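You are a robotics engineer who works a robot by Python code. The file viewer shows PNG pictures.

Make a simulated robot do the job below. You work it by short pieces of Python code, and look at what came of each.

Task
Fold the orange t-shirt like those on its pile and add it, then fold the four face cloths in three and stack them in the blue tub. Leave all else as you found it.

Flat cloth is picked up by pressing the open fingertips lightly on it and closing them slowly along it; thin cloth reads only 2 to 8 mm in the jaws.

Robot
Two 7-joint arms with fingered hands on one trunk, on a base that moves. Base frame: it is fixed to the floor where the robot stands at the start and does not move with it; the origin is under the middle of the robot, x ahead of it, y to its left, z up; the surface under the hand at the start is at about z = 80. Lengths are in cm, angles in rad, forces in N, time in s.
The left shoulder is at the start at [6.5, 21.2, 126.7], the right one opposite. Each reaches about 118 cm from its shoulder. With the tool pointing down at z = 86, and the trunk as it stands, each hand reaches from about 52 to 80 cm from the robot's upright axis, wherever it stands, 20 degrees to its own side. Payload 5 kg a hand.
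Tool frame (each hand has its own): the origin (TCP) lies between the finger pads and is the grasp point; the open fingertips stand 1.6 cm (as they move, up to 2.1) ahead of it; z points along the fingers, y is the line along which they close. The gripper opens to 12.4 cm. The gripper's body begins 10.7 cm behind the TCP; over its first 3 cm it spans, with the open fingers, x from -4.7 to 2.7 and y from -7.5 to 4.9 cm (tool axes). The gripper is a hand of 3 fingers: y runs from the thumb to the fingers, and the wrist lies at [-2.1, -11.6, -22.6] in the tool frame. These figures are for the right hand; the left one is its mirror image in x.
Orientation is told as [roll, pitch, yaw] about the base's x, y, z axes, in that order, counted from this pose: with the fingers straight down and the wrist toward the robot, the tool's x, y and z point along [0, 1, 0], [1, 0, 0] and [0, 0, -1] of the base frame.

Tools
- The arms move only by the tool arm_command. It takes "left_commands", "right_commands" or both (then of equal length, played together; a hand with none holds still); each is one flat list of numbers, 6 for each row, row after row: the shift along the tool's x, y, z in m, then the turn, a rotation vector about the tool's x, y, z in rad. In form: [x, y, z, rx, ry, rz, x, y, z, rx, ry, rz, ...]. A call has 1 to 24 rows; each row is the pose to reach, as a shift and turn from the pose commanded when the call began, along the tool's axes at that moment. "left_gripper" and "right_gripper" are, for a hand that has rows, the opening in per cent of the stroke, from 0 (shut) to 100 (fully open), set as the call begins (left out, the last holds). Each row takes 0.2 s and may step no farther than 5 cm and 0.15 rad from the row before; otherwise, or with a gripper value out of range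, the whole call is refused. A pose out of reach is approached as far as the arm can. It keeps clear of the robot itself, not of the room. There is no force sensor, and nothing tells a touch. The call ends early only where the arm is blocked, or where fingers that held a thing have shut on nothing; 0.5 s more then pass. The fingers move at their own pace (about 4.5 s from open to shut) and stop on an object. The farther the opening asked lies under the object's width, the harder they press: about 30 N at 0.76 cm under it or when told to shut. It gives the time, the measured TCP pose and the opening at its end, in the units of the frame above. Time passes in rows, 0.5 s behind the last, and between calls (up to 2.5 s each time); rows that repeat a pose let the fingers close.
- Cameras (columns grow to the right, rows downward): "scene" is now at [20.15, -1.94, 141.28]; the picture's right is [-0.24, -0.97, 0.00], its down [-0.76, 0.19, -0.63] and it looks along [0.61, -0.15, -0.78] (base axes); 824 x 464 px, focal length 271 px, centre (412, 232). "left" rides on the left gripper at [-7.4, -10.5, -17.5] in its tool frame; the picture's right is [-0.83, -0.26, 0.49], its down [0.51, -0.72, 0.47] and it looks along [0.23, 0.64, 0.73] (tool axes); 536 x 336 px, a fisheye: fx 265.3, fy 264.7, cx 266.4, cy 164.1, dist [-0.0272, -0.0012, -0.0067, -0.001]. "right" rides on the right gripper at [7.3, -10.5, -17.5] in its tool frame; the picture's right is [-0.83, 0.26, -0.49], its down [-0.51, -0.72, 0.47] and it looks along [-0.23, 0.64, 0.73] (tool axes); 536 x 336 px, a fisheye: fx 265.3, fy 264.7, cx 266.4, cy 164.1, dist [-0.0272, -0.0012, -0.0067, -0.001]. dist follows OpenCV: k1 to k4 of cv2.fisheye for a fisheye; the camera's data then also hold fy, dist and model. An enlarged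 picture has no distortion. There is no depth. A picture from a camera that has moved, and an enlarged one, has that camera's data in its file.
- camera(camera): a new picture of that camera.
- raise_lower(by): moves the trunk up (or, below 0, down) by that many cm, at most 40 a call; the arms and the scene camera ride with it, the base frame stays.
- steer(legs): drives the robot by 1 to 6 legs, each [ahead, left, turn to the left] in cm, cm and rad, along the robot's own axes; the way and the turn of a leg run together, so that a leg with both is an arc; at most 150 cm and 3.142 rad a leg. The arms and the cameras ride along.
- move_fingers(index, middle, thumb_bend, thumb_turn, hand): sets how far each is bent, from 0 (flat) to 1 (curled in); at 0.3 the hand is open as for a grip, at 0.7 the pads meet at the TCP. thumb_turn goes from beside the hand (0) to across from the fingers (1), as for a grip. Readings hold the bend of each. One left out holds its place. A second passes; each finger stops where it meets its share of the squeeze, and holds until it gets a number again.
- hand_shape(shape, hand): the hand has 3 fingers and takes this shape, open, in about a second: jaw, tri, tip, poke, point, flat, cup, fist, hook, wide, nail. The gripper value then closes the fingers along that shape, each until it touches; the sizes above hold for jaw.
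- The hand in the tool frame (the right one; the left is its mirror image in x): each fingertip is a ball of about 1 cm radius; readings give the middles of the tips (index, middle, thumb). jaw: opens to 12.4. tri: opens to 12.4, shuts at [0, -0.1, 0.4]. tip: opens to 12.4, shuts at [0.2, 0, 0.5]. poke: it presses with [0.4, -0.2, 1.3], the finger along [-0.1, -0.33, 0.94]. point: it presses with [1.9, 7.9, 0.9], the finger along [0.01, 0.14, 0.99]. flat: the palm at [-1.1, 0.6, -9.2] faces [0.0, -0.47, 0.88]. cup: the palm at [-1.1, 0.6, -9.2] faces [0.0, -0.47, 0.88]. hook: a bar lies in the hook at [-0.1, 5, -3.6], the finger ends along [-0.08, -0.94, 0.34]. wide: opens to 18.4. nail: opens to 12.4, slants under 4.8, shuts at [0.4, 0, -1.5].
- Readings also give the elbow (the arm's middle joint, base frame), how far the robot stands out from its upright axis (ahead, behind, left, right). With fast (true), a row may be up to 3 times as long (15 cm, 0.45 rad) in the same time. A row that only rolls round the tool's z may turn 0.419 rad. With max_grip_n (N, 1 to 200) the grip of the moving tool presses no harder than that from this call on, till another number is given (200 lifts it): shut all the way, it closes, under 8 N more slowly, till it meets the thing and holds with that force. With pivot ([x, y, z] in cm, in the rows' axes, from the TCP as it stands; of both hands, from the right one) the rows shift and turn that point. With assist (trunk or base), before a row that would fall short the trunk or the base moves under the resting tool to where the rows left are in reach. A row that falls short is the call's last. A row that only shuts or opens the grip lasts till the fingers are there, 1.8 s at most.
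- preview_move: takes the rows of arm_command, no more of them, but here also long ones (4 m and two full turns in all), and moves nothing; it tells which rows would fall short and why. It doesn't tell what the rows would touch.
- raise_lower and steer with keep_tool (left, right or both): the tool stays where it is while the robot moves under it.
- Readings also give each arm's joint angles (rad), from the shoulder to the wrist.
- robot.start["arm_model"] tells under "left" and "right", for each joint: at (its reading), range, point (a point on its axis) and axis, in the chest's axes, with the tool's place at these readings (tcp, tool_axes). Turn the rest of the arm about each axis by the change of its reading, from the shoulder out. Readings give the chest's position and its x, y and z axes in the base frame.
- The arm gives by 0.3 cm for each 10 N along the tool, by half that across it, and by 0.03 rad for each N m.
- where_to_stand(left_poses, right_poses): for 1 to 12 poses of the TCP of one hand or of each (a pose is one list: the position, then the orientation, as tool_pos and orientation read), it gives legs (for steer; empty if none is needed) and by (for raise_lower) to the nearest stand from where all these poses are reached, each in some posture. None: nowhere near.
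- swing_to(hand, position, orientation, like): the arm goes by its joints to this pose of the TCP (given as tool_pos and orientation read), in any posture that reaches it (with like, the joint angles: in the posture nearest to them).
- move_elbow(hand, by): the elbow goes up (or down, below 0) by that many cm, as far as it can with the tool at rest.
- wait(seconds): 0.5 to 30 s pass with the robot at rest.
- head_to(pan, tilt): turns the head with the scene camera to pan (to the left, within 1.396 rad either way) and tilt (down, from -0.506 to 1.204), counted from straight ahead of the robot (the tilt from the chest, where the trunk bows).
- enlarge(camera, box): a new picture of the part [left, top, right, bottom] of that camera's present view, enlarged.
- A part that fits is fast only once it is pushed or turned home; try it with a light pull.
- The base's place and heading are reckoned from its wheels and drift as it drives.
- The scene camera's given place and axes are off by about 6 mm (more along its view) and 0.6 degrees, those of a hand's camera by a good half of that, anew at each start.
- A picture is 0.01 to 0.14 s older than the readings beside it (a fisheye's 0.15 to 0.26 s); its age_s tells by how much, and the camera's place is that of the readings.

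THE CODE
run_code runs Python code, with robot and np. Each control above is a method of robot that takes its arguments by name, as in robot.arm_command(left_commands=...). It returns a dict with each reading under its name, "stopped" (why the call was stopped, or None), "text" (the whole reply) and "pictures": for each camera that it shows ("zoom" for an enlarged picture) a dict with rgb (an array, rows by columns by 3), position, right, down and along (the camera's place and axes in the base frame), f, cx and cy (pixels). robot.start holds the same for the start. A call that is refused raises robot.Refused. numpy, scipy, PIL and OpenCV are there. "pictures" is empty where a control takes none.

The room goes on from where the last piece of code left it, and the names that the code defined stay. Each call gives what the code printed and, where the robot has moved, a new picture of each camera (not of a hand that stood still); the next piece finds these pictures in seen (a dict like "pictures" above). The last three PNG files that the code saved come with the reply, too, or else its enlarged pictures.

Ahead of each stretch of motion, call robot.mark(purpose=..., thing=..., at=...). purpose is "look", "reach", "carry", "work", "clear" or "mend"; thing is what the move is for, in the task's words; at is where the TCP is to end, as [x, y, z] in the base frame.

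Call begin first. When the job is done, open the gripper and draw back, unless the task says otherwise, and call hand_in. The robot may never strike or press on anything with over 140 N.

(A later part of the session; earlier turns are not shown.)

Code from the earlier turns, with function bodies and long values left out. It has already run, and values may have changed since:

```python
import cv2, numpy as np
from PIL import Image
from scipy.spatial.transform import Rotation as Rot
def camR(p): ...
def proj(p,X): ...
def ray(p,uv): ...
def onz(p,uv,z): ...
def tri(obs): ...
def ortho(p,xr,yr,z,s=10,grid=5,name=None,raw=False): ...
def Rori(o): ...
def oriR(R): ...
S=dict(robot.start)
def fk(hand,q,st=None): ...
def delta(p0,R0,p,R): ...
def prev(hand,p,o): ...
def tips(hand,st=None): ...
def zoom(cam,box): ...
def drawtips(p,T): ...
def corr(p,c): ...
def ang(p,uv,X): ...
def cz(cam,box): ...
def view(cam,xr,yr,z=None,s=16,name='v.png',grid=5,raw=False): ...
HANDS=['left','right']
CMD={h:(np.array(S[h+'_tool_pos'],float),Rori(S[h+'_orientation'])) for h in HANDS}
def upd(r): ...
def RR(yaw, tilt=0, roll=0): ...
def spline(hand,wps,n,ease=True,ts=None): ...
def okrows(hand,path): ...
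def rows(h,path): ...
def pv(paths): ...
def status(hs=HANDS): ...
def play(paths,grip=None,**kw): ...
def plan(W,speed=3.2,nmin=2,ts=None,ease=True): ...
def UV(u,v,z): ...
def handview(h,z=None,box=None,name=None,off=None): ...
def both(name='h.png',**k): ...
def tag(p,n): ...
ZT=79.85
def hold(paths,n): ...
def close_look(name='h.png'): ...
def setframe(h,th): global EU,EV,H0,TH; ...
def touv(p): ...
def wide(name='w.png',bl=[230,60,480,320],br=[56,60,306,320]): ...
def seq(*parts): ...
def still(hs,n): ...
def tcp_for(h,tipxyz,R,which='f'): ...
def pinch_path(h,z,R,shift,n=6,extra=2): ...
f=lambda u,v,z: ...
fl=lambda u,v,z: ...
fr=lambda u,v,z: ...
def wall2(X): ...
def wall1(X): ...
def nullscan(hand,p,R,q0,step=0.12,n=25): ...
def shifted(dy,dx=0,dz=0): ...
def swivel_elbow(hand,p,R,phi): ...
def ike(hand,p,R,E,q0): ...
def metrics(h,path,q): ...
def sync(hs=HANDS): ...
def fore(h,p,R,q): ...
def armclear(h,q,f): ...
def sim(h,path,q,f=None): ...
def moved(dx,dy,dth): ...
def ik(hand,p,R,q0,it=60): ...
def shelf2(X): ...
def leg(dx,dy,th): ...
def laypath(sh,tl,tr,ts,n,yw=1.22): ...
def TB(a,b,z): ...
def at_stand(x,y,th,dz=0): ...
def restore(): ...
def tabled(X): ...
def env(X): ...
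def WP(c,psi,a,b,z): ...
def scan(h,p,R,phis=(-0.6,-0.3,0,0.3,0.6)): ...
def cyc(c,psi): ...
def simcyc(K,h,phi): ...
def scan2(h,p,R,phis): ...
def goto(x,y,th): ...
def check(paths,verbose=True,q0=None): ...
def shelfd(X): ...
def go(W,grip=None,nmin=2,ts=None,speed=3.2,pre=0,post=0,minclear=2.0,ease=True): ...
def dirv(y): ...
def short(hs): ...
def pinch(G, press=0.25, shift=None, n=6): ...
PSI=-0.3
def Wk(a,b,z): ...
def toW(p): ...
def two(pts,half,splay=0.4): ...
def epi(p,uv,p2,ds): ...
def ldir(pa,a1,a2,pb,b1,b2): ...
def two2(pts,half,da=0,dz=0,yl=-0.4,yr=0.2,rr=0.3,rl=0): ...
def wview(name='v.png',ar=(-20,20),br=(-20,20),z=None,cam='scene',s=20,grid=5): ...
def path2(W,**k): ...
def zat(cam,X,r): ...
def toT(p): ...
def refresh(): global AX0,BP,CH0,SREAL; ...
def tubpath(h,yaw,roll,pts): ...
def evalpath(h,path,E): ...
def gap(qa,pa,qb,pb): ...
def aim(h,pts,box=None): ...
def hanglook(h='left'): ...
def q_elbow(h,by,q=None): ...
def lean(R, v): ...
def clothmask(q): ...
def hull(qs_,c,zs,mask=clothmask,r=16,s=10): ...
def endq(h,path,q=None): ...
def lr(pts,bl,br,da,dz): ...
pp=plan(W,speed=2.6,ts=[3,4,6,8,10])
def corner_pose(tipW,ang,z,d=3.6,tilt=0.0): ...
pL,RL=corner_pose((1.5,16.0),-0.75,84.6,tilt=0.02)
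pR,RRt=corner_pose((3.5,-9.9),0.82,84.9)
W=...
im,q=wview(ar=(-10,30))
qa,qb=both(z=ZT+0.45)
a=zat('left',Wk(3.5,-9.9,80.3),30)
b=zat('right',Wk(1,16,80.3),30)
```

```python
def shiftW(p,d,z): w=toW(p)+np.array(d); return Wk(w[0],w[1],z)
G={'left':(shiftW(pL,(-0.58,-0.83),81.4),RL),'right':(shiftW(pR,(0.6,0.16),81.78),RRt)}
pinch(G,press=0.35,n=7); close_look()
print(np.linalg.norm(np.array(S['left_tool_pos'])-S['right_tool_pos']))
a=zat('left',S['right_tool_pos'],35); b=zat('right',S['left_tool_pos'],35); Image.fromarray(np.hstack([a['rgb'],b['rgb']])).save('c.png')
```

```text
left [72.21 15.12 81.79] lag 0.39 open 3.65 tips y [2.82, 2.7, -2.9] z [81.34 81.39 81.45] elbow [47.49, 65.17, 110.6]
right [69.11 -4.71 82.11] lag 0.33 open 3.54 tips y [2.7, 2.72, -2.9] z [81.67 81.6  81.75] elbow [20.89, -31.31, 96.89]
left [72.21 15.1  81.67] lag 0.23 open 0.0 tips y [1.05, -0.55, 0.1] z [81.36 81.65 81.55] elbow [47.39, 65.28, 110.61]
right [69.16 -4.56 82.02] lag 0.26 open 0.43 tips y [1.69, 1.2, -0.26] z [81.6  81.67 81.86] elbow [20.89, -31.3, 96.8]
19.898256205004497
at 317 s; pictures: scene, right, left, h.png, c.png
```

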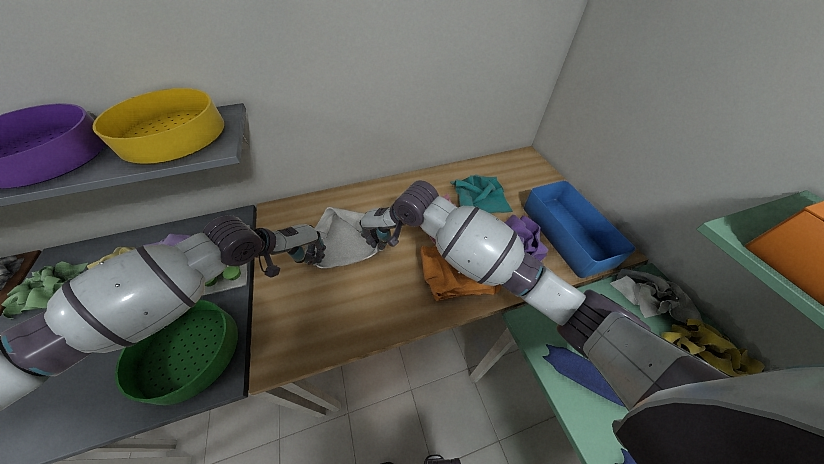

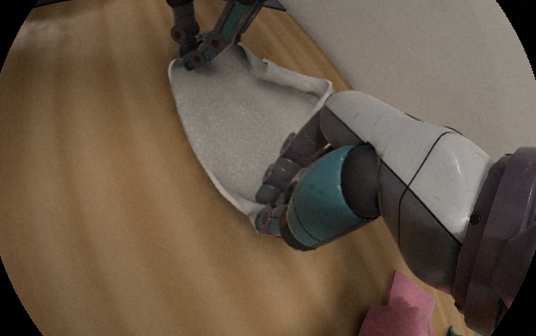

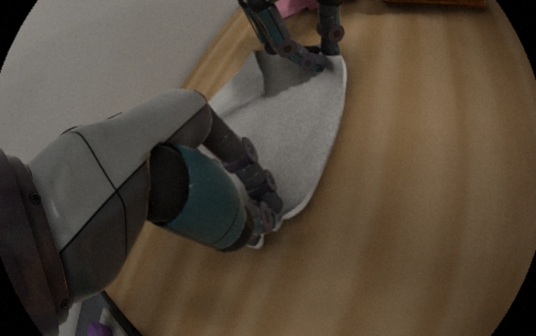

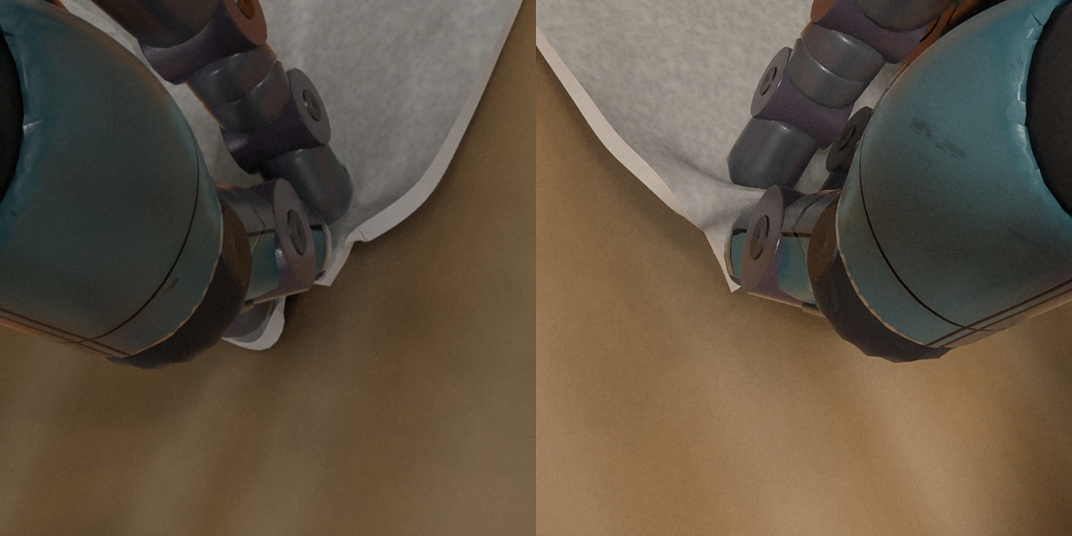

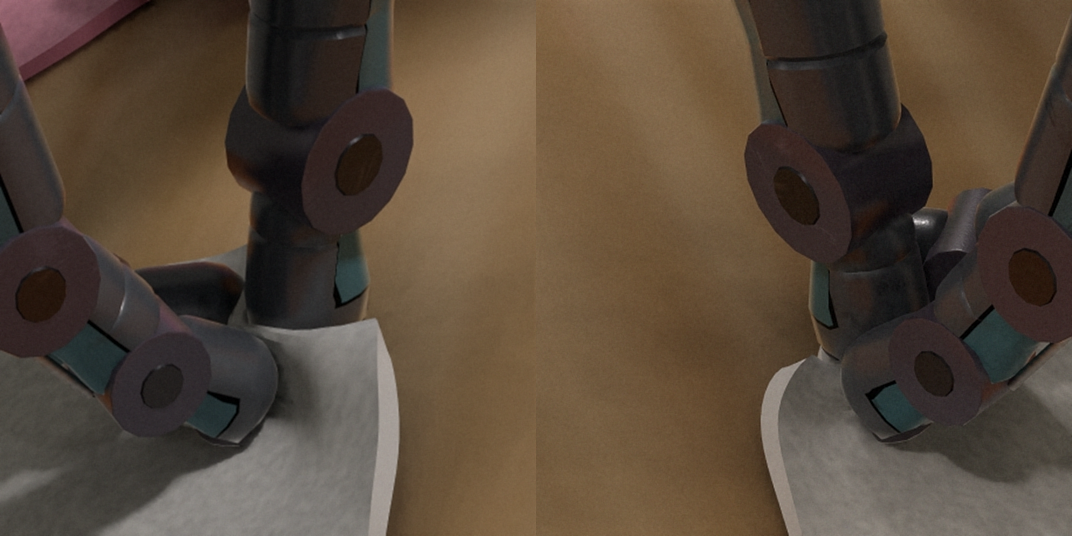

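```python
p=CMD['left'][0]+[0,0,2.4]
robot.mark(purpose='mend',thing='grey face cloth',at=list(CMD['left'][0]))
r=go({'left':[(p,RL)]},nmin=3,pre=1,post=2,grip={'left':31}); short(['left'])
im,qa=handview('left',z=ZT+0.45,box=[200,140,350,320]); b=zat('right',S['left_tool_pos'],35); Image.fromarray(np.hstack([im,b['rgb']])).save('c.png')
```

```text
left err 0.001 shL 10.7 shR 76.2 tab 17.8 wall 26.6 q [ 0.84  1.02 -0.94  1.97  0.94 -0.83  0.15] elbow [ 47.7   65.61 111.46]
left [72.17 15.11 83.89] lag 0.05 open 3.57 tips y [2.86, 2.85, -2.99] z [83.48 83.43 83.43] elbow [47.68, 65.71, 111.41]
at 320 s; pictures: scene, left, c.png
```

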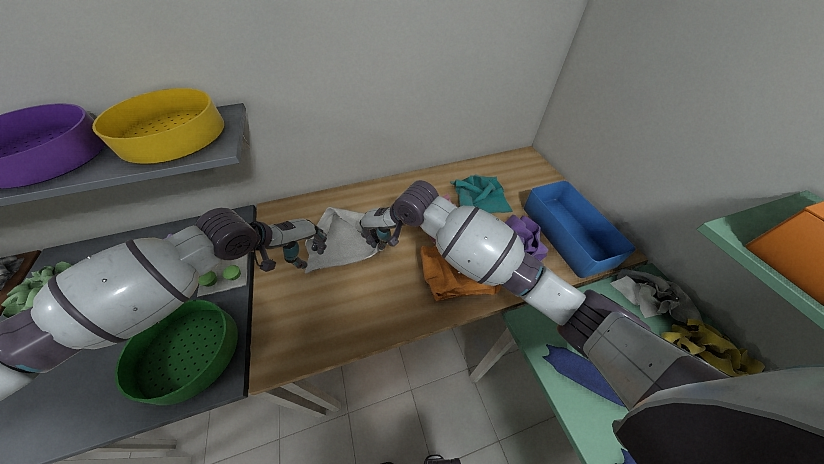

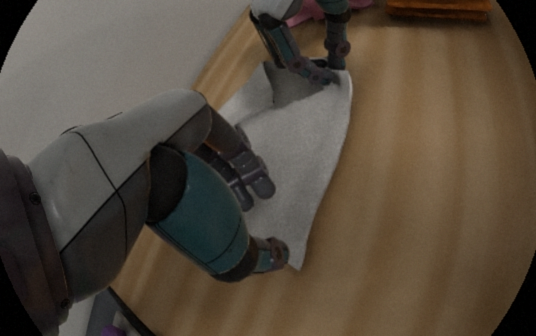

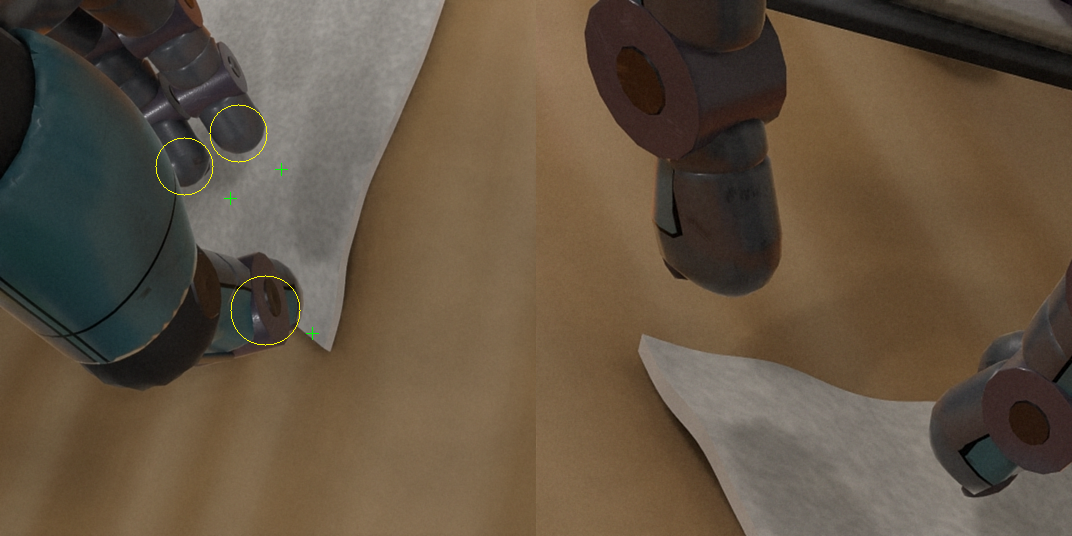

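```python
X,e=tri([(qa,(330,349)),(b,(644-536,336))]); print(X,toW(X),e, toW(onz(qa,(330,349),X[2])),toW(tips('left')[2]))
tipL=onz(qa,(330,349),max(X[2],ZT+0.45)); d2=RL[:2,1]/np.linalg.norm(RL[:2,1])
p=CMD['left'][0].copy(); p[:2]+=tipL[:2]+0.95*d2-tips('left')[2][:2]; p[2]=81.4; print(p-CMD['left'][0])
pinch({'left':(p,RL)},press=0.35,n=7,shift={'left':d2*1.9}); close_look()
print(np.linalg.norm(np.array(S['left_tool_pos'])-S['right_tool_pos']))
a=zat('left',S['right_tool_pos'],35); b=zat('right',S['left_tool_pos'],35); Image.fromarray(np.hstack([a['rgb'],b['rgb']])).save('c.png')
```

```text
[70.24 18.02 80.62] [ 0.86 14.94] [0.34, 0.34] [ 0.48 14.92] [ 1.39 14.77]
[-0.35 -0.41 -2.44]
left [71.83 14.74 81.8 ] lag 0.40 open 3.65 tips y [2.86, 2.85, -2.99] z [81.39 81.33 81.35] elbow [47.61, 65.09, 110.59]
left [72.71 12.99 81.86] lag 0.41 open 0.0 tips y [0.67, 0.24, -1.13] z [81.46 81.22 81.31] elbow [48.49, 63.6, 109.71]
17.94536709014335
at 324 s; pictures: scene, left, h.png, c.png
```

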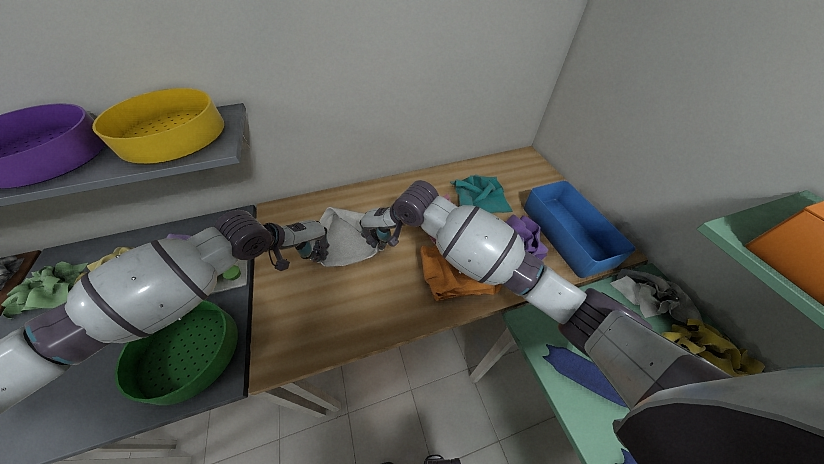

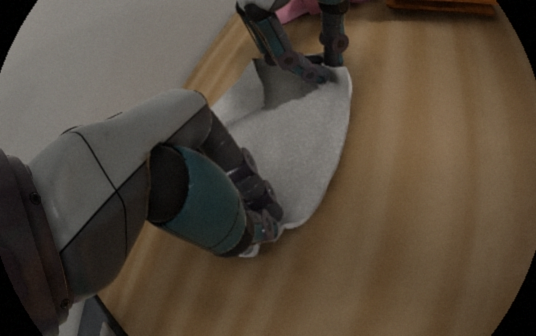

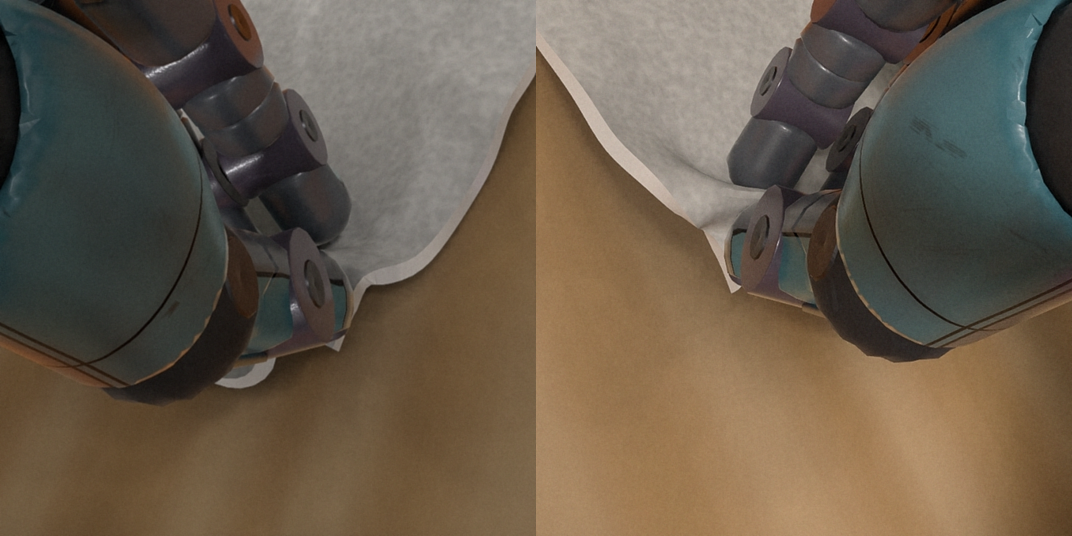

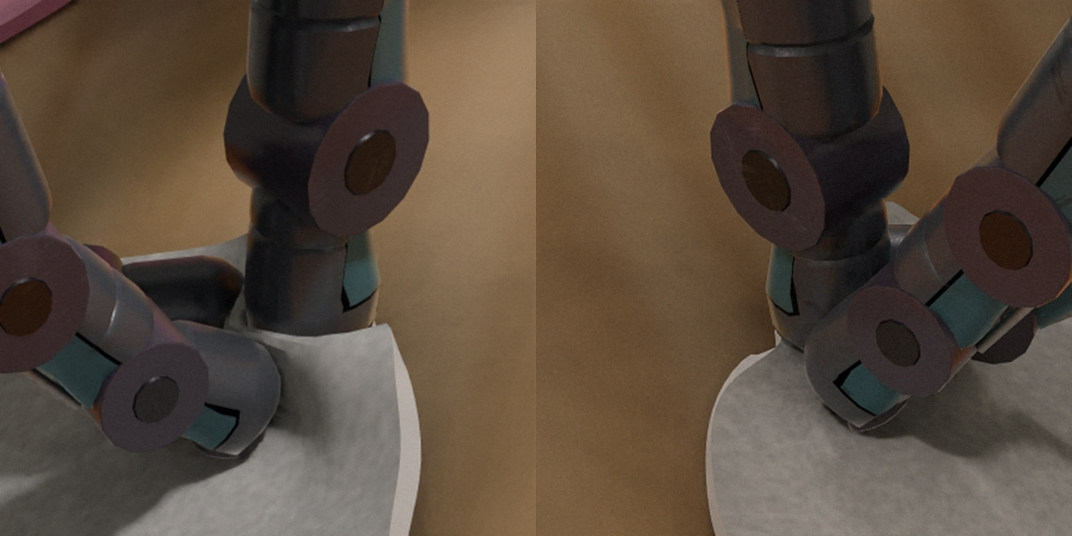

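```python
print(toW(CMD['left'][0]),toW(CMD['right'][0]))
W={'left':[(Wk(5.2,11.2,86),RR(PSI-0.65,0.05,-0.05)),(Wk(8,10.2,98),RR(PSI-0.4,0.15,-0.15)),(Wk(8,8.5,112),RR(PSI-0.25,0.25,-0.2))],
   'right':[(Wk(6.6,-7.0,86.3),RR(PSI+0.7,0.05,0.05)),(Wk(8.4,-8.5,98.3),RR(PSI+0.4,0.15,0.15)),(Wk(8,-10.5,112.3),RR(PSI+0.2,0.25,0.2))]}
robot.mark(purpose='work',thing='grey face cloth',at=list(W['right'][-1][0]))
r=go(W,speed=2.4,minclear=4,post=1); short(HANDS)
qs=cz('scene',[280,130,450,290]); Image.fromarray(qs['rgb']).save('a.png'); wide()
```

```text
[ 4.73 10.92] [ 6.56 -7.11]
left err 0.001 shL 4.9 shR 73.9 tab 18.8 wall 22.7 q [ 1.02  0.99 -0.67  2.23  0.82 -1.17  0.85] elbow [ 51.84  63.68 114.89]
right err 0.001 shL 25.2 shR 13.1 tab 8.4 wall 25.2 q [ 0.94  0.41 -0.53  2.18  0.52 -1.55  0.66] elbow [ 25.92 -32.   100.22]
arm gap 10.7
left [ 75.15   9.81 112.03] lag 0.03 open 0.0 tips y [0.64, 0.47, -0.87] z [111.88 111.49 111.56] elbow [51.8, 63.79, 114.79]
right [ 69.51  -8.38 112.3 ] lag 0.00 open 0.41 tips y [1.69, 1.11, -0.29] z [112.45 111.85 112.01] elbow [26.19, -31.68, 100.09]
at 327 s; pictures: scene, right, left, a.png, w.png
```

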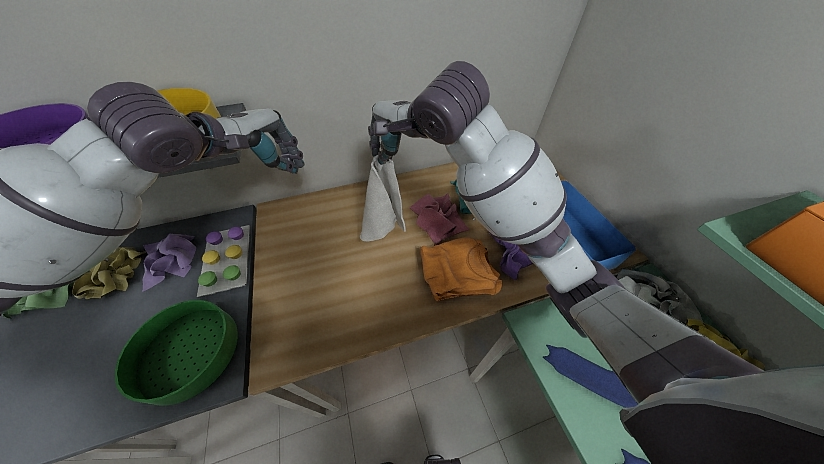

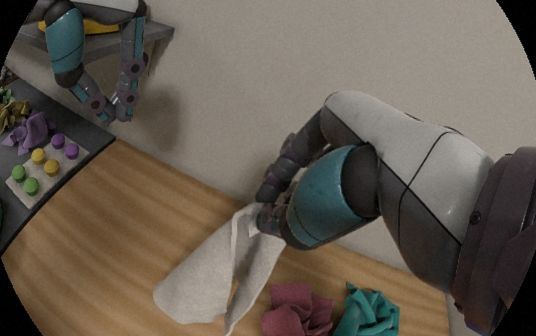

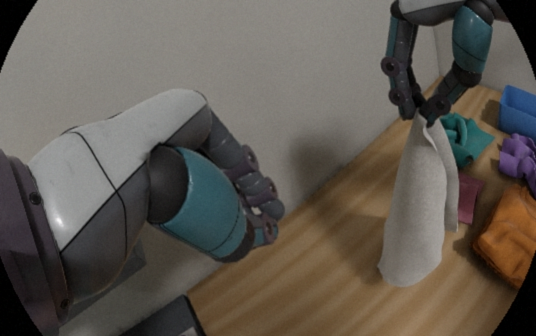

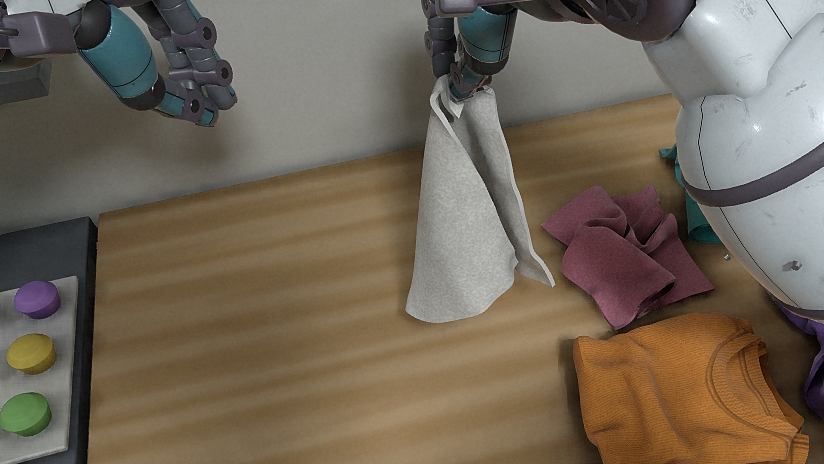

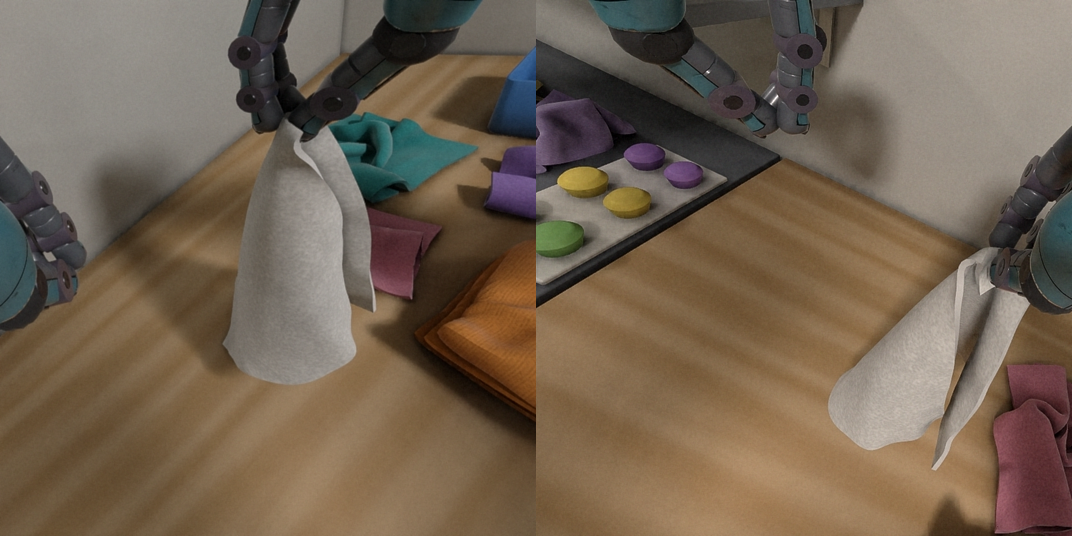

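```python
c=np.array([67,-10,91.]); qs=zat('scene',c,26); ql=zat('left',c,50); qr=zat('right',c,50)
Image.fromarray(qs['rgb']).save('a.png'); Image.fromarray(np.hstack([ql['rgb'],qr['rgb']])).save('b.png')
```

```text
at 330 s; pictures: a.png, b.png
```

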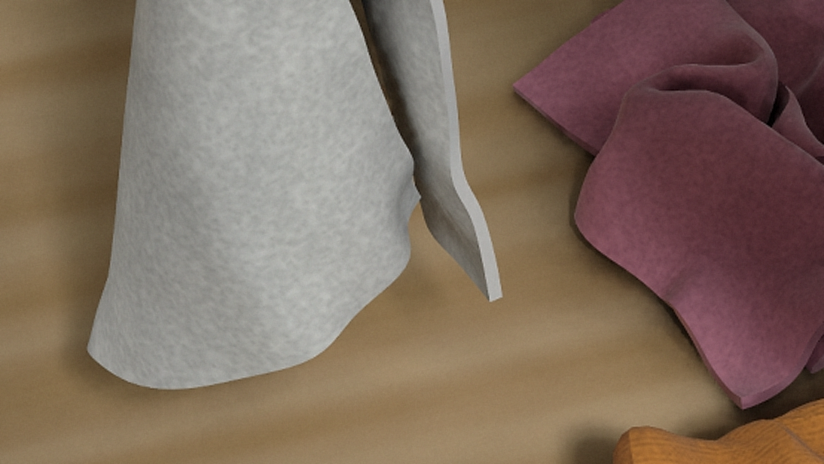

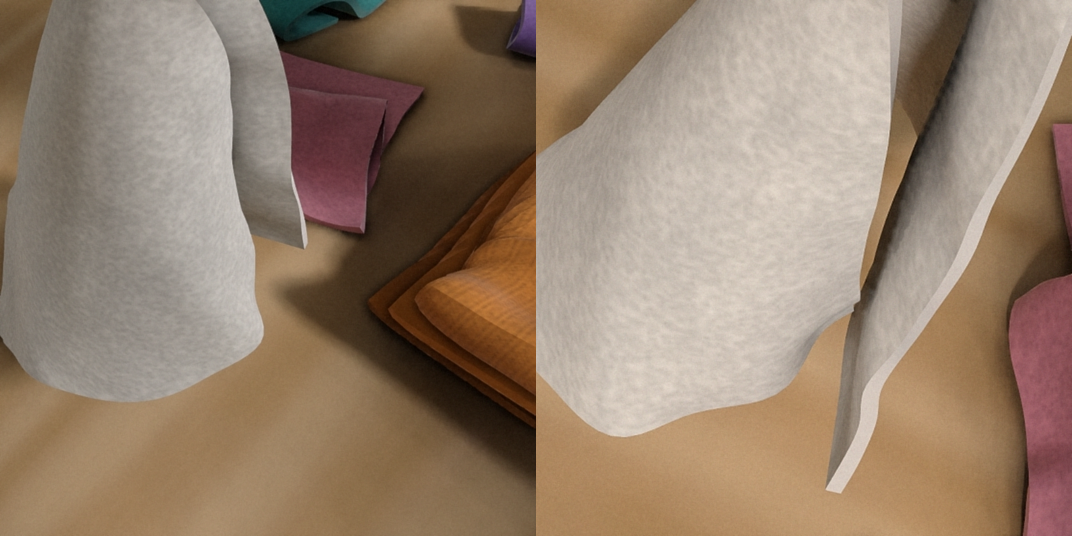

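```python
tip,e=tri([(qs,(495,299)),(ql,(305,247)),(qr,(297,491))]); print('A',tip,e)
print('D',tri([(qs,(419,197)),(qr,(322,300))]))
bd0,s=ldir(qs,(490,300),(432,235),ql,(305,248),(252,233)); print('bottom',bd0,s)
sd0,s=ldir(qs,(497,298),(465,180),ql,(305,247),(294,175)); print('side',sd0,s)
n0=np.cross(bd0,sd0); n0/=np.linalg.norm(n0); print('normal',n0,np.arctan2(n0[1],n0[0]))
PR0=np.array(S['right_tool_pos'])
for dl in (-0.6,-0.85,-1.1):
    PR=np.array([78,-1,114.5]); Rz=Rot.from_euler('z',dl).as_matrix(); gp=PR+Rz@(tip+1.9*bd0+2*sd0-PR0)
    for yl in (0.4,0.7):
        R=RR(yl,0.1,-0.85); print(dl,yl,gp,'mismatch',np.arccos(abs(R[:,1]@Rz@n0)).round(2))
        check(plan({'right':[(PR,RR(-0.1+dl,0.0,0.25))]*2,'left':[(gp-6.5*R[:,2],R),(gp,R)]},ts=[4,5]))
```

```text
A [ 63.35 -11.1   90.95] [0.1, 0.24, 0.2]
D (array([ 67.76, -10.71,  91.5 ]), [0.0, 0.0])
bottom [ 0.99  0.13 -0.03] 0.1846817532838365
side [0.16 0.12 0.98] 0.809572259092729
normal [ 0.14 -0.99  0.1 ] -1.4332387098973938
-0.6 0.4 [73.47 -0.6  95.06] mismatch 0.73
right err 0.001 shL 18.2 shR 13.6 tab 11.6 wall 19.0 q [ 1.59  0.39 -1.22  1.88  0.72 -1.73  1.69] elbow [ 40.74 -34.75 123.14]
left err 0.001 shL 7.8 shR 61.0 tab 8.8 wall 24.3 q [ 0.52  0.51 -0.64  2.15 -0.21 -1.23  1.86] elbow [38.4  49.97 92.68]
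arm gap 6.8
-0.6 0.7 [73.47 -0.6  95.06] mismatch 0.45
right err 0.001 shL 18.2 shR 13.5 tab 11.6 wall 19.0 q [ 1.59  0.39 -1.21  1.88  0.71 -1.74  1.68] elbow [ 40.74 -34.64 122.84]
left err 0.001 shL 8.0 shR 54.4 tab 6.8 wall 24.4 q [ 0.57  0.4  -0.74  2.12 -0.46 -1.52  2.04] elbow [38.79 44.38 91.15]
arm gap 6.2
-0.85 0.4 [73.71  0.51 95.06] mismatch 0.5
right err 0.001 shL 18.1 shR 11.2 tab 11.5 wall 19.6 q [ 1.87  0.37 -1.55  1.84  0.92 -1.7   2.1 ] elbow [ 42.62 -34.22 134.67]
left err 0.001 shL 7.7 shR 62.1 tab 9.3 wall 24.3 q [ 0.51  0.53 -0.63  2.16 -0.2  -1.21  1.86] elbow [38.18 50.99 92.98]
arm gap 6.5
-0.85 0.7 [73.71  0.51 95.06] mismatch 0.25
right err 0.001 shL 18.1 shR 11.7 tab 11.5 wall 19.6 q [ 1.85  0.37 -1.52  1.84  0.9  -1.72  2.08] elbow [ 42.65 -34.2  133.73]
left err 0.001 shL 8.0 shR 55.5 tab 7.2 wall 24.4 q [ 0.55  0.42 -0.72  2.13 -0.45 -1.51  2.04] elbow [38.58 45.4  91.3 ]
arm gap 6.0
-1.1 0.4 [74.22  1.52 95.06] mismatch 0.29
right err 0.001 shL 18.0 shR 10.7 tab 11.5 wall 20.1 q [ 2.04  0.28 -1.74  1.78  1.1  -1.72  2.4 ] elbow [ 44.22 -30.69 141.83]
left err 0.001 shL 7.5 shR 63.2 tab 9.7 wall 24.2 q [ 0.5   0.54 -0.61  2.16 -0.18 -1.2   1.86] elbow [38.06 51.84 93.28]
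arm gap 5.9
-1.1 0.7 [74.22  1.52 95.06] mismatch 0.22
right err 0.001 shL 18.0 shR 9.7 tab 11.5 wall 20.1 q [ 2.01  0.29 -1.7   1.78  1.07 -1.75  2.38] elbow [ 44.32 -30.95 140.4 ]
left err 0.001 shL 7.9 shR 56.6 tab 7.5 wall 24.3 q [ 0.55  0.43 -0.71  2.14 -0.44 -1.49  2.04] elbow [38.5  46.29 91.51]
arm gap 5.5
at 330 s; pictures: none, as the robot has not moved
```

```python
dl=-0.55; PR=np.array([78,-1,114.5]); Rz=Rot.from_euler('z',dl).as_matrix()
tp=PR+Rz@(tip-PR0); bd=Rz@bd0; sd=Rz@sd0; GP=tp+1.9*bd+2*sd; Rg=RR(0.72,0.1,-0.85); pre=GP-7.5*Rg[:,2]; print(tp,GP,pre)
W={'right':[((73,-6,113.5),RR(-0.3,0.15,0.25)),(PR,RR(-0.1+dl,0.05,0.3))],'left':[((68,10,105),RR(0.1,0.2,-0.55)),(pre,Rg)]}
robot.mark(purpose='mend',thing='grey face cloth',at=list(GP))
r=go(W,ts=[1,2],grip={'left':30},post=2); short(HANDS)
qs,ql=aim('left',[tp,GP])
```

```text
[71.32 -0.1  93.15] [73.46 -0.83 95.06] [69.37  3.08 99.98]
right err 0.001 shL 18.2 shR 12.3 tab 11.5 wall 19.5 q [ 1.43  0.36 -1.06  1.92  0.55 -1.75  1.54] elbow [ 39.39 -33.21 116.48]
left err 0.000 shL 8.0 shR 55.4 tab 7.6 wall 24.7 q [ 0.55  0.45 -0.74  2.3  -0.45 -1.66  2.01] elbow [38.87 46.86 91.85]
arm gap 7.0
left [69.32  3.04 99.97] lag -0.01 open 3.77 tips y [2.81, 2.83, -2.9] z [100.61  98.82  99.48] elbow [38.89, 46.92, 91.9]
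right [ 78.    -1.03 114.49] lag -0.01 open 0.38 tips y [1.69, 1.11, -0.29] z [114.4  113.65 114.25] elbow [38.9, -25.59, 107.29]
at 334 s; pictures: scene, right, left, c.png, a.png
```

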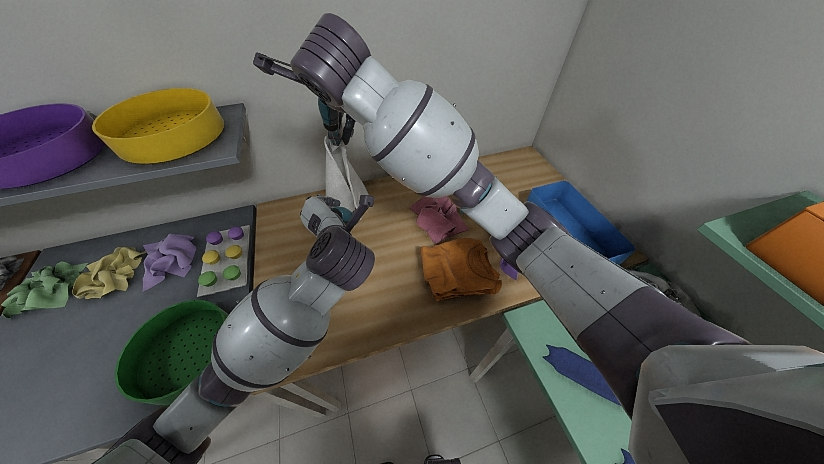

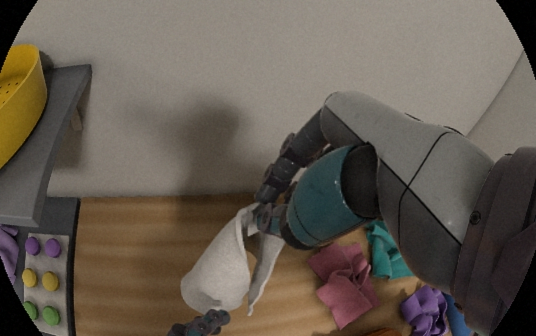

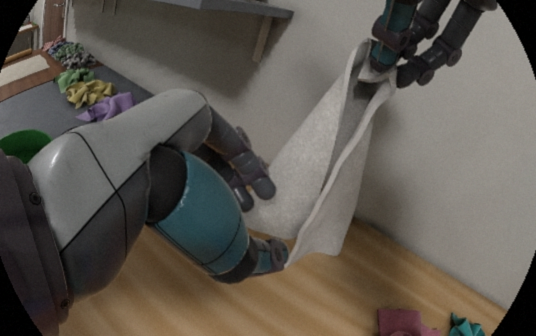

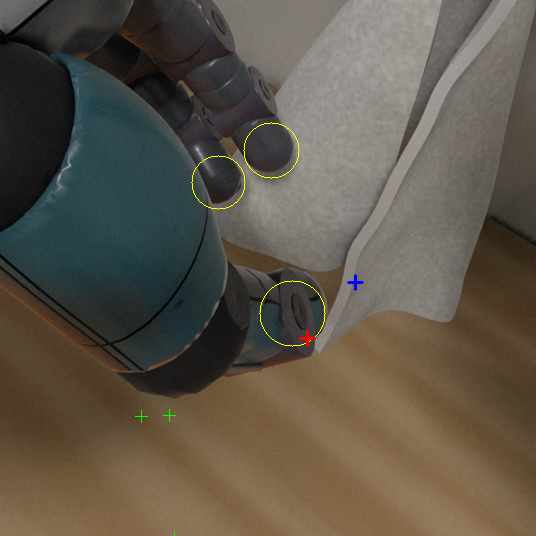

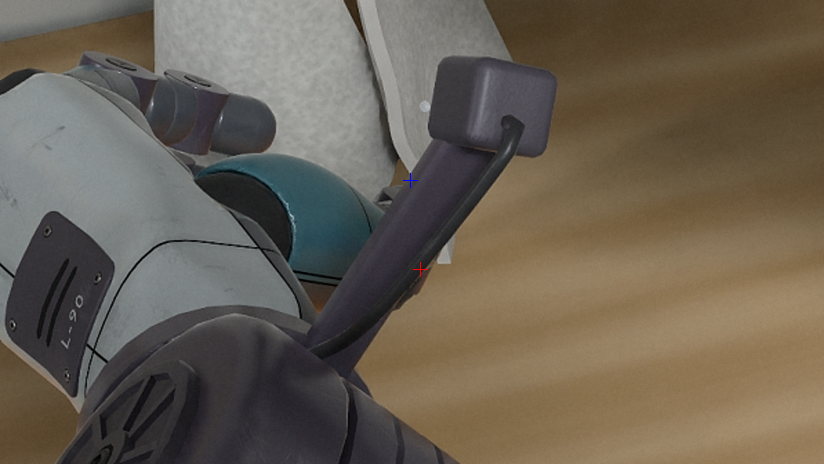

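```python
t2,e=tri([(qs,(445,263)),(ql,(319,350))]); print(t2,e,t2-tp)
GP2=t2+2.0*bd+2.0*sd-0.4*Rg[:,1]
r=go({'left':[(GP2-3*Rg[:,2]-0.4*Rg[:,1],Rg),(GP2,Rg)]},nmin=5)
r=play(still(['left'],6),grip={'left':0}); short(['left'])
im,q=handview('left',box=[176,130,356,320]); b=zat('right',GP2,35); Image.fromarray(np.hstack([im,b['rgb']])).save('c.png')
```

```text
[70.27 -0.64 94.31] [0.08, 0.08] [-1.06 -0.54  1.15]
left err 0.001 shL 17.1 shR 52.3 tab 6.4 wall 27.1 q [ 0.59  0.38 -0.78  2.13 -0.48 -1.58  2.06] elbow [39.53 43.12 91.29]
left [72.2  -1.65 96.16] lag -0.01 open 0.0 tips y [0.15, -0.01, -0.72] z [96.48 94.9  95.73] elbow [39.5, 43.1, 91.21]
at 340 s; pictures: scene, left, c.png
```

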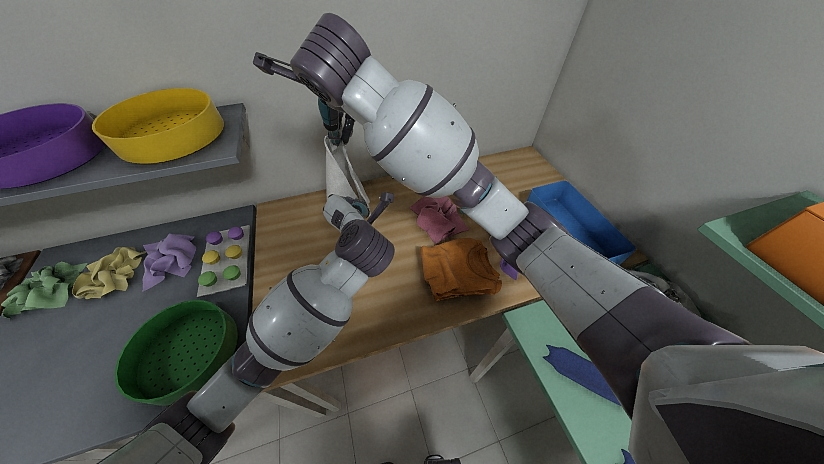

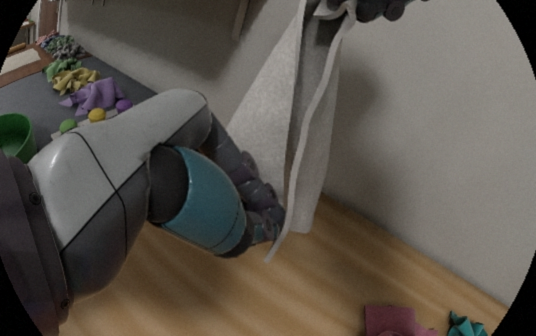

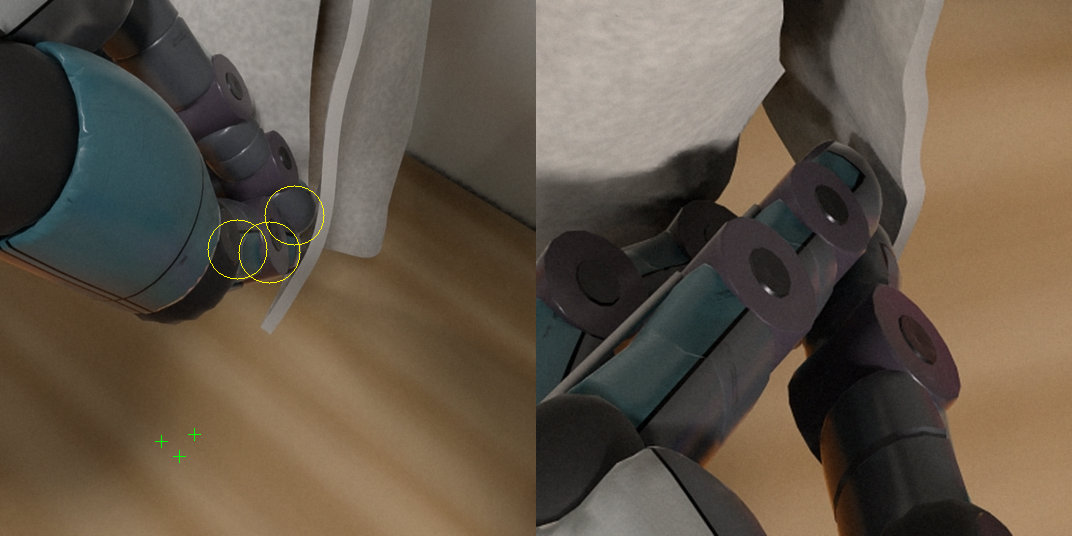

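```python
p=GP2-5.5*Rg[:,2]-1.2*Rg[:,1]
r=go({'left':[(GP2-3.5*Rg[:,2]+0.3*Rg[:,1],Rg),(p,Rg)]},nmin=4,post=4,grip={'left':36}); short(['left'])
r=robot.wait(seconds=0.5); upd(r)
im,ql=handview('left',box=[200,130,380,320]); qr=zat('right',tp,45); Image.fromarray(np.hstack([im,qr['rgb']])).save('c.png')
```

```text
left err 0.001 shL 17.5 shR 52.6 tab 6.5 wall 27.6 q [ 0.57  0.39 -0.78  2.27 -0.5  -1.68  2.01] elbow [38.78 44.18 91.09]
left [68.35  0.44 99.62] lag -0.04 open 4.23 tips y [3.24, 3.2, -3.37] z [100.28  98.56  99.01] elbow [38.8, 44.2, 91.1]
at 345 s; pictures: scene, left, c.png
```

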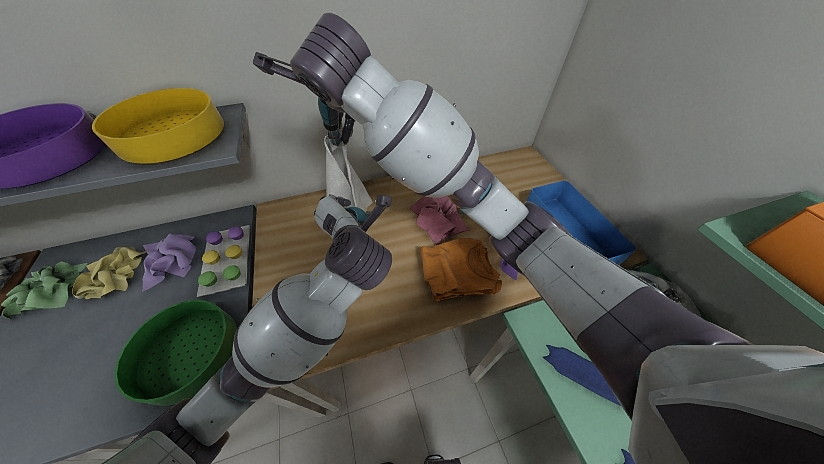

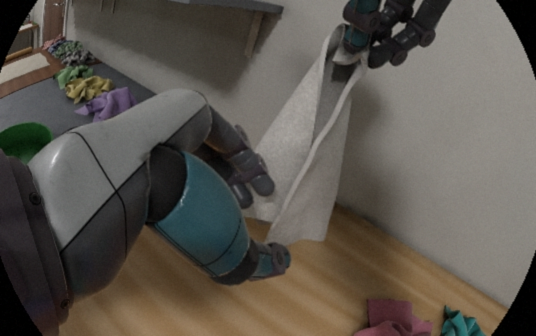

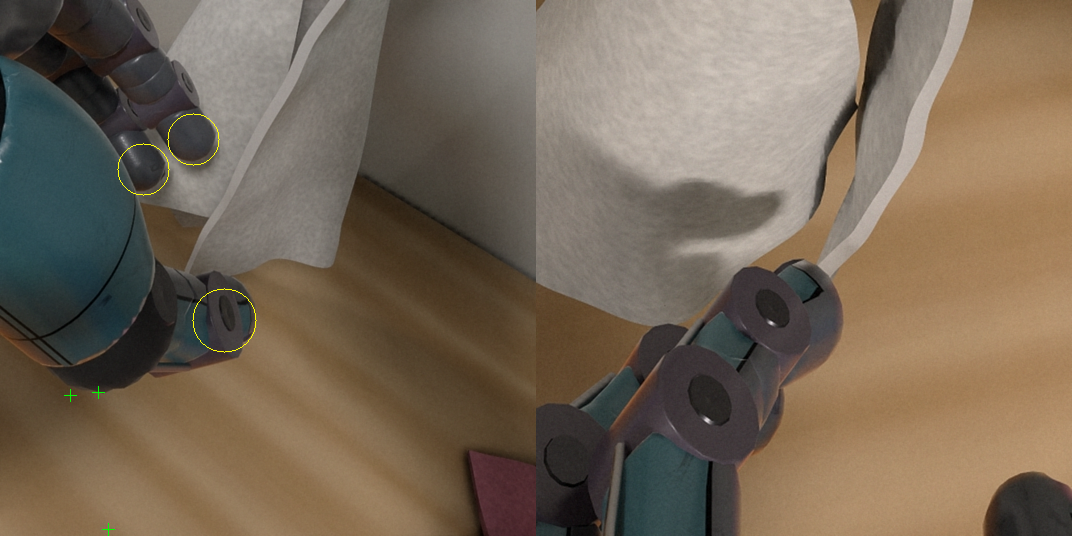

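```python
def curve3(pa,pts,pb,curve):
    from scipy.interpolate import interp1d
    C=np.array(curve,float); t=np.r_[0,np.cumsum(np.linalg.norm(np.diff(C,axis=0),axis=1))]; Cs=interp1d(t,C,axis=0)(np.linspace(0,t[-1],120)); out=[]
    for uv in pts:
        r=[tri([(pa,uv),(pb,c)]) for c in Cs]; i=int(np.argmin([x[1][0] for x in r])); out.append(r[i][0]); print(uv,r[i][0],r[i][1],Cs[i].round())
    return np.array(out)
Ed=curve3(ql,[(188,270),(203,235),(225,200),(245,160),(280,100),(300,55)],qr,[(270,295),(290,268),(325,238),(355,185),(378,145),(385,100),(410,55),(428,0)])
print('tips',tips('left')); print('bottom',curve3(ql,[(250,272),(285,259)],qr,[(285,260),(305,205),(320,170),(322,110)]))
```

```text
(188, 270) [72.44 -0.21 92.36] [0.36, 0.36] [270. 295.]
(203, 235) [72.37  0.05 94.84] [0.09, 0.09] [270. 295.]
(225, 200) [72.53 -0.09 97.11] [0.01, 0.01] [287. 272.]
(245, 160) [72.54 -0.13 99.52] [0.01, 0.01] [308. 253.]
(280, 100) [ 72.82  -0.38 102.58] [0.01, 0.01] [344. 205.]
(300, 55) [ 72.97  -0.32 104.52] [0.01, 0.01] [359. 177.]
tips [[ 71.39   1.82 100.27]
 [ 70.48   3.07  98.55]
 [ 66.05  -1.97  99.  ]]
(250, 272) [74.46 -2.48 91.71] [0.01, 0.01] [308. 197.]
(285, 259) [76.52 -3.76 91.43] [0.06, 0.06] [322. 110.]
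bottom [[74.46 -2.48 91.71]
 [76.52 -3.76 91.43]]
at 345 s; pictures: none, as the robot has not moved
```

```python
GP2=np.array([73.75,-1.5,94.0])-1.1*Rg[:,1]; p1=CMD['left'][0]+1.45*Rg[:,1]+0.8*Rg[:,2]
r=go({'left':[(p1,Rg),(GP2,Rg)]},nmin=6)
im,q=handview('left',box=[176,130,356,320]); b=zat('right',GP2,35); Image.fromarray(np.hstack([im,b['rgb']])).save('c.png')
```

```text
left err 0.001 shL 16.9 shR 52.3 tab 6.4 wall 26.3 q [ 0.58  0.37 -0.79  2.08 -0.5  -1.54  2.08] elbow [39.05 43.   90.96]
at 349 s; pictures: scene, left, c.png
```

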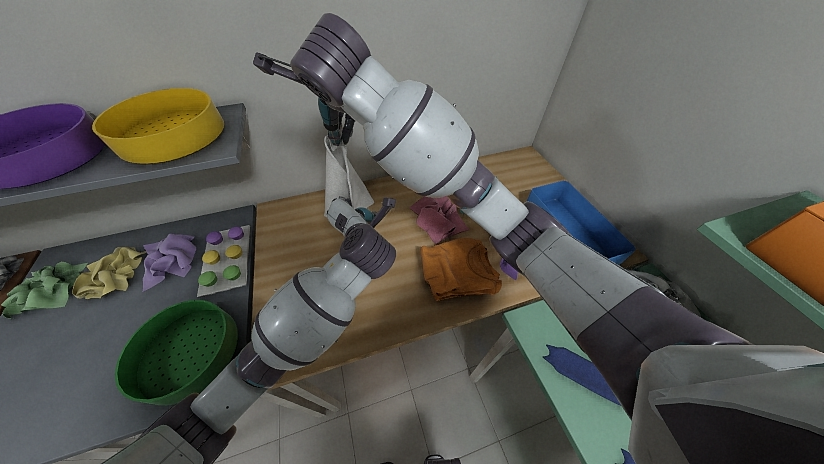

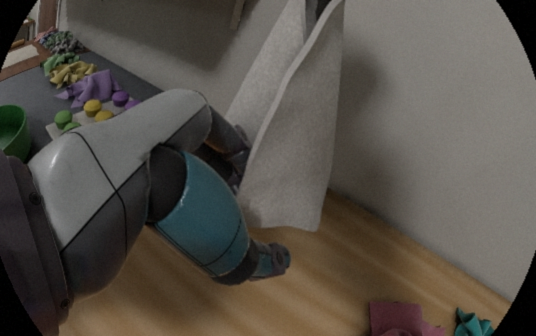

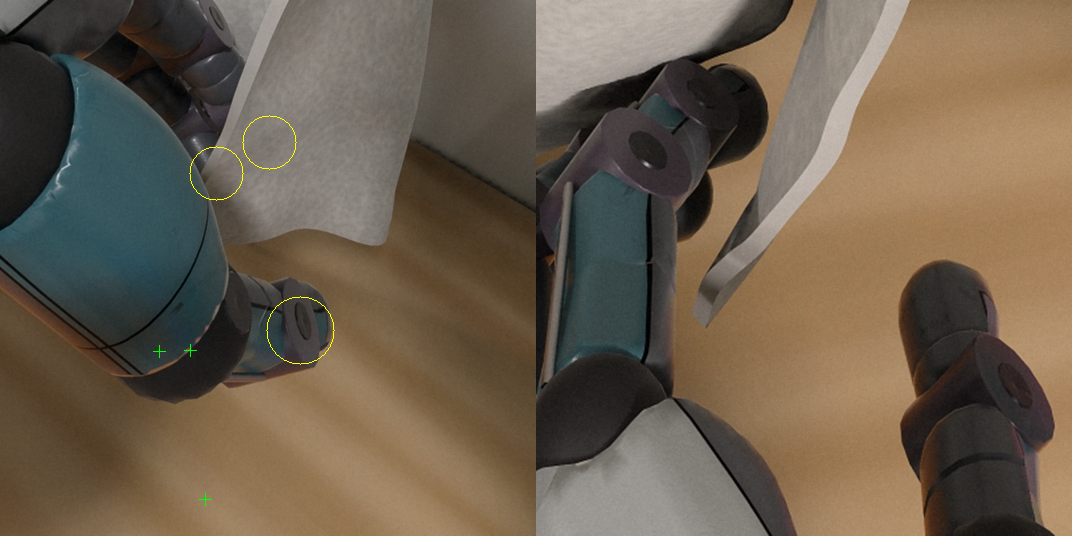

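```python
p=CMD['left'][0]+np.array([-0.5,0.5,-0.2])+0.6*Rg[:,1]
r=go({'left':[(p,Rg)]},nmin=3,post=5,grip={'left':0}); short(['left'])
im,q=handview('left',box=[176,130,356,320]); b=zat('right',GP2,35); Image.fromarray(np.hstack([im,b['rgb']])).save('c.png')
print(np.linalg.norm(np.array(S['left_tool_pos'])-S['right_tool_pos']))
```

```text
left err 0.000 shL 18.9 shR 52.5 tab 6.5 wall 26.3 q [ 0.57  0.39 -0.78  2.09 -0.49 -1.53  2.09] elbow [38.85 43.95 91.11]
left [72.86 -1.35 93.74] lag -0.01 open 0.0 tips y [0.69, 0.42, -1.13] z [94.13 92.17 93.4 ] elbow [38.8, 44.01, 91.09]
21.360276215442536
at 353 s; pictures: scene, left, c.png
```

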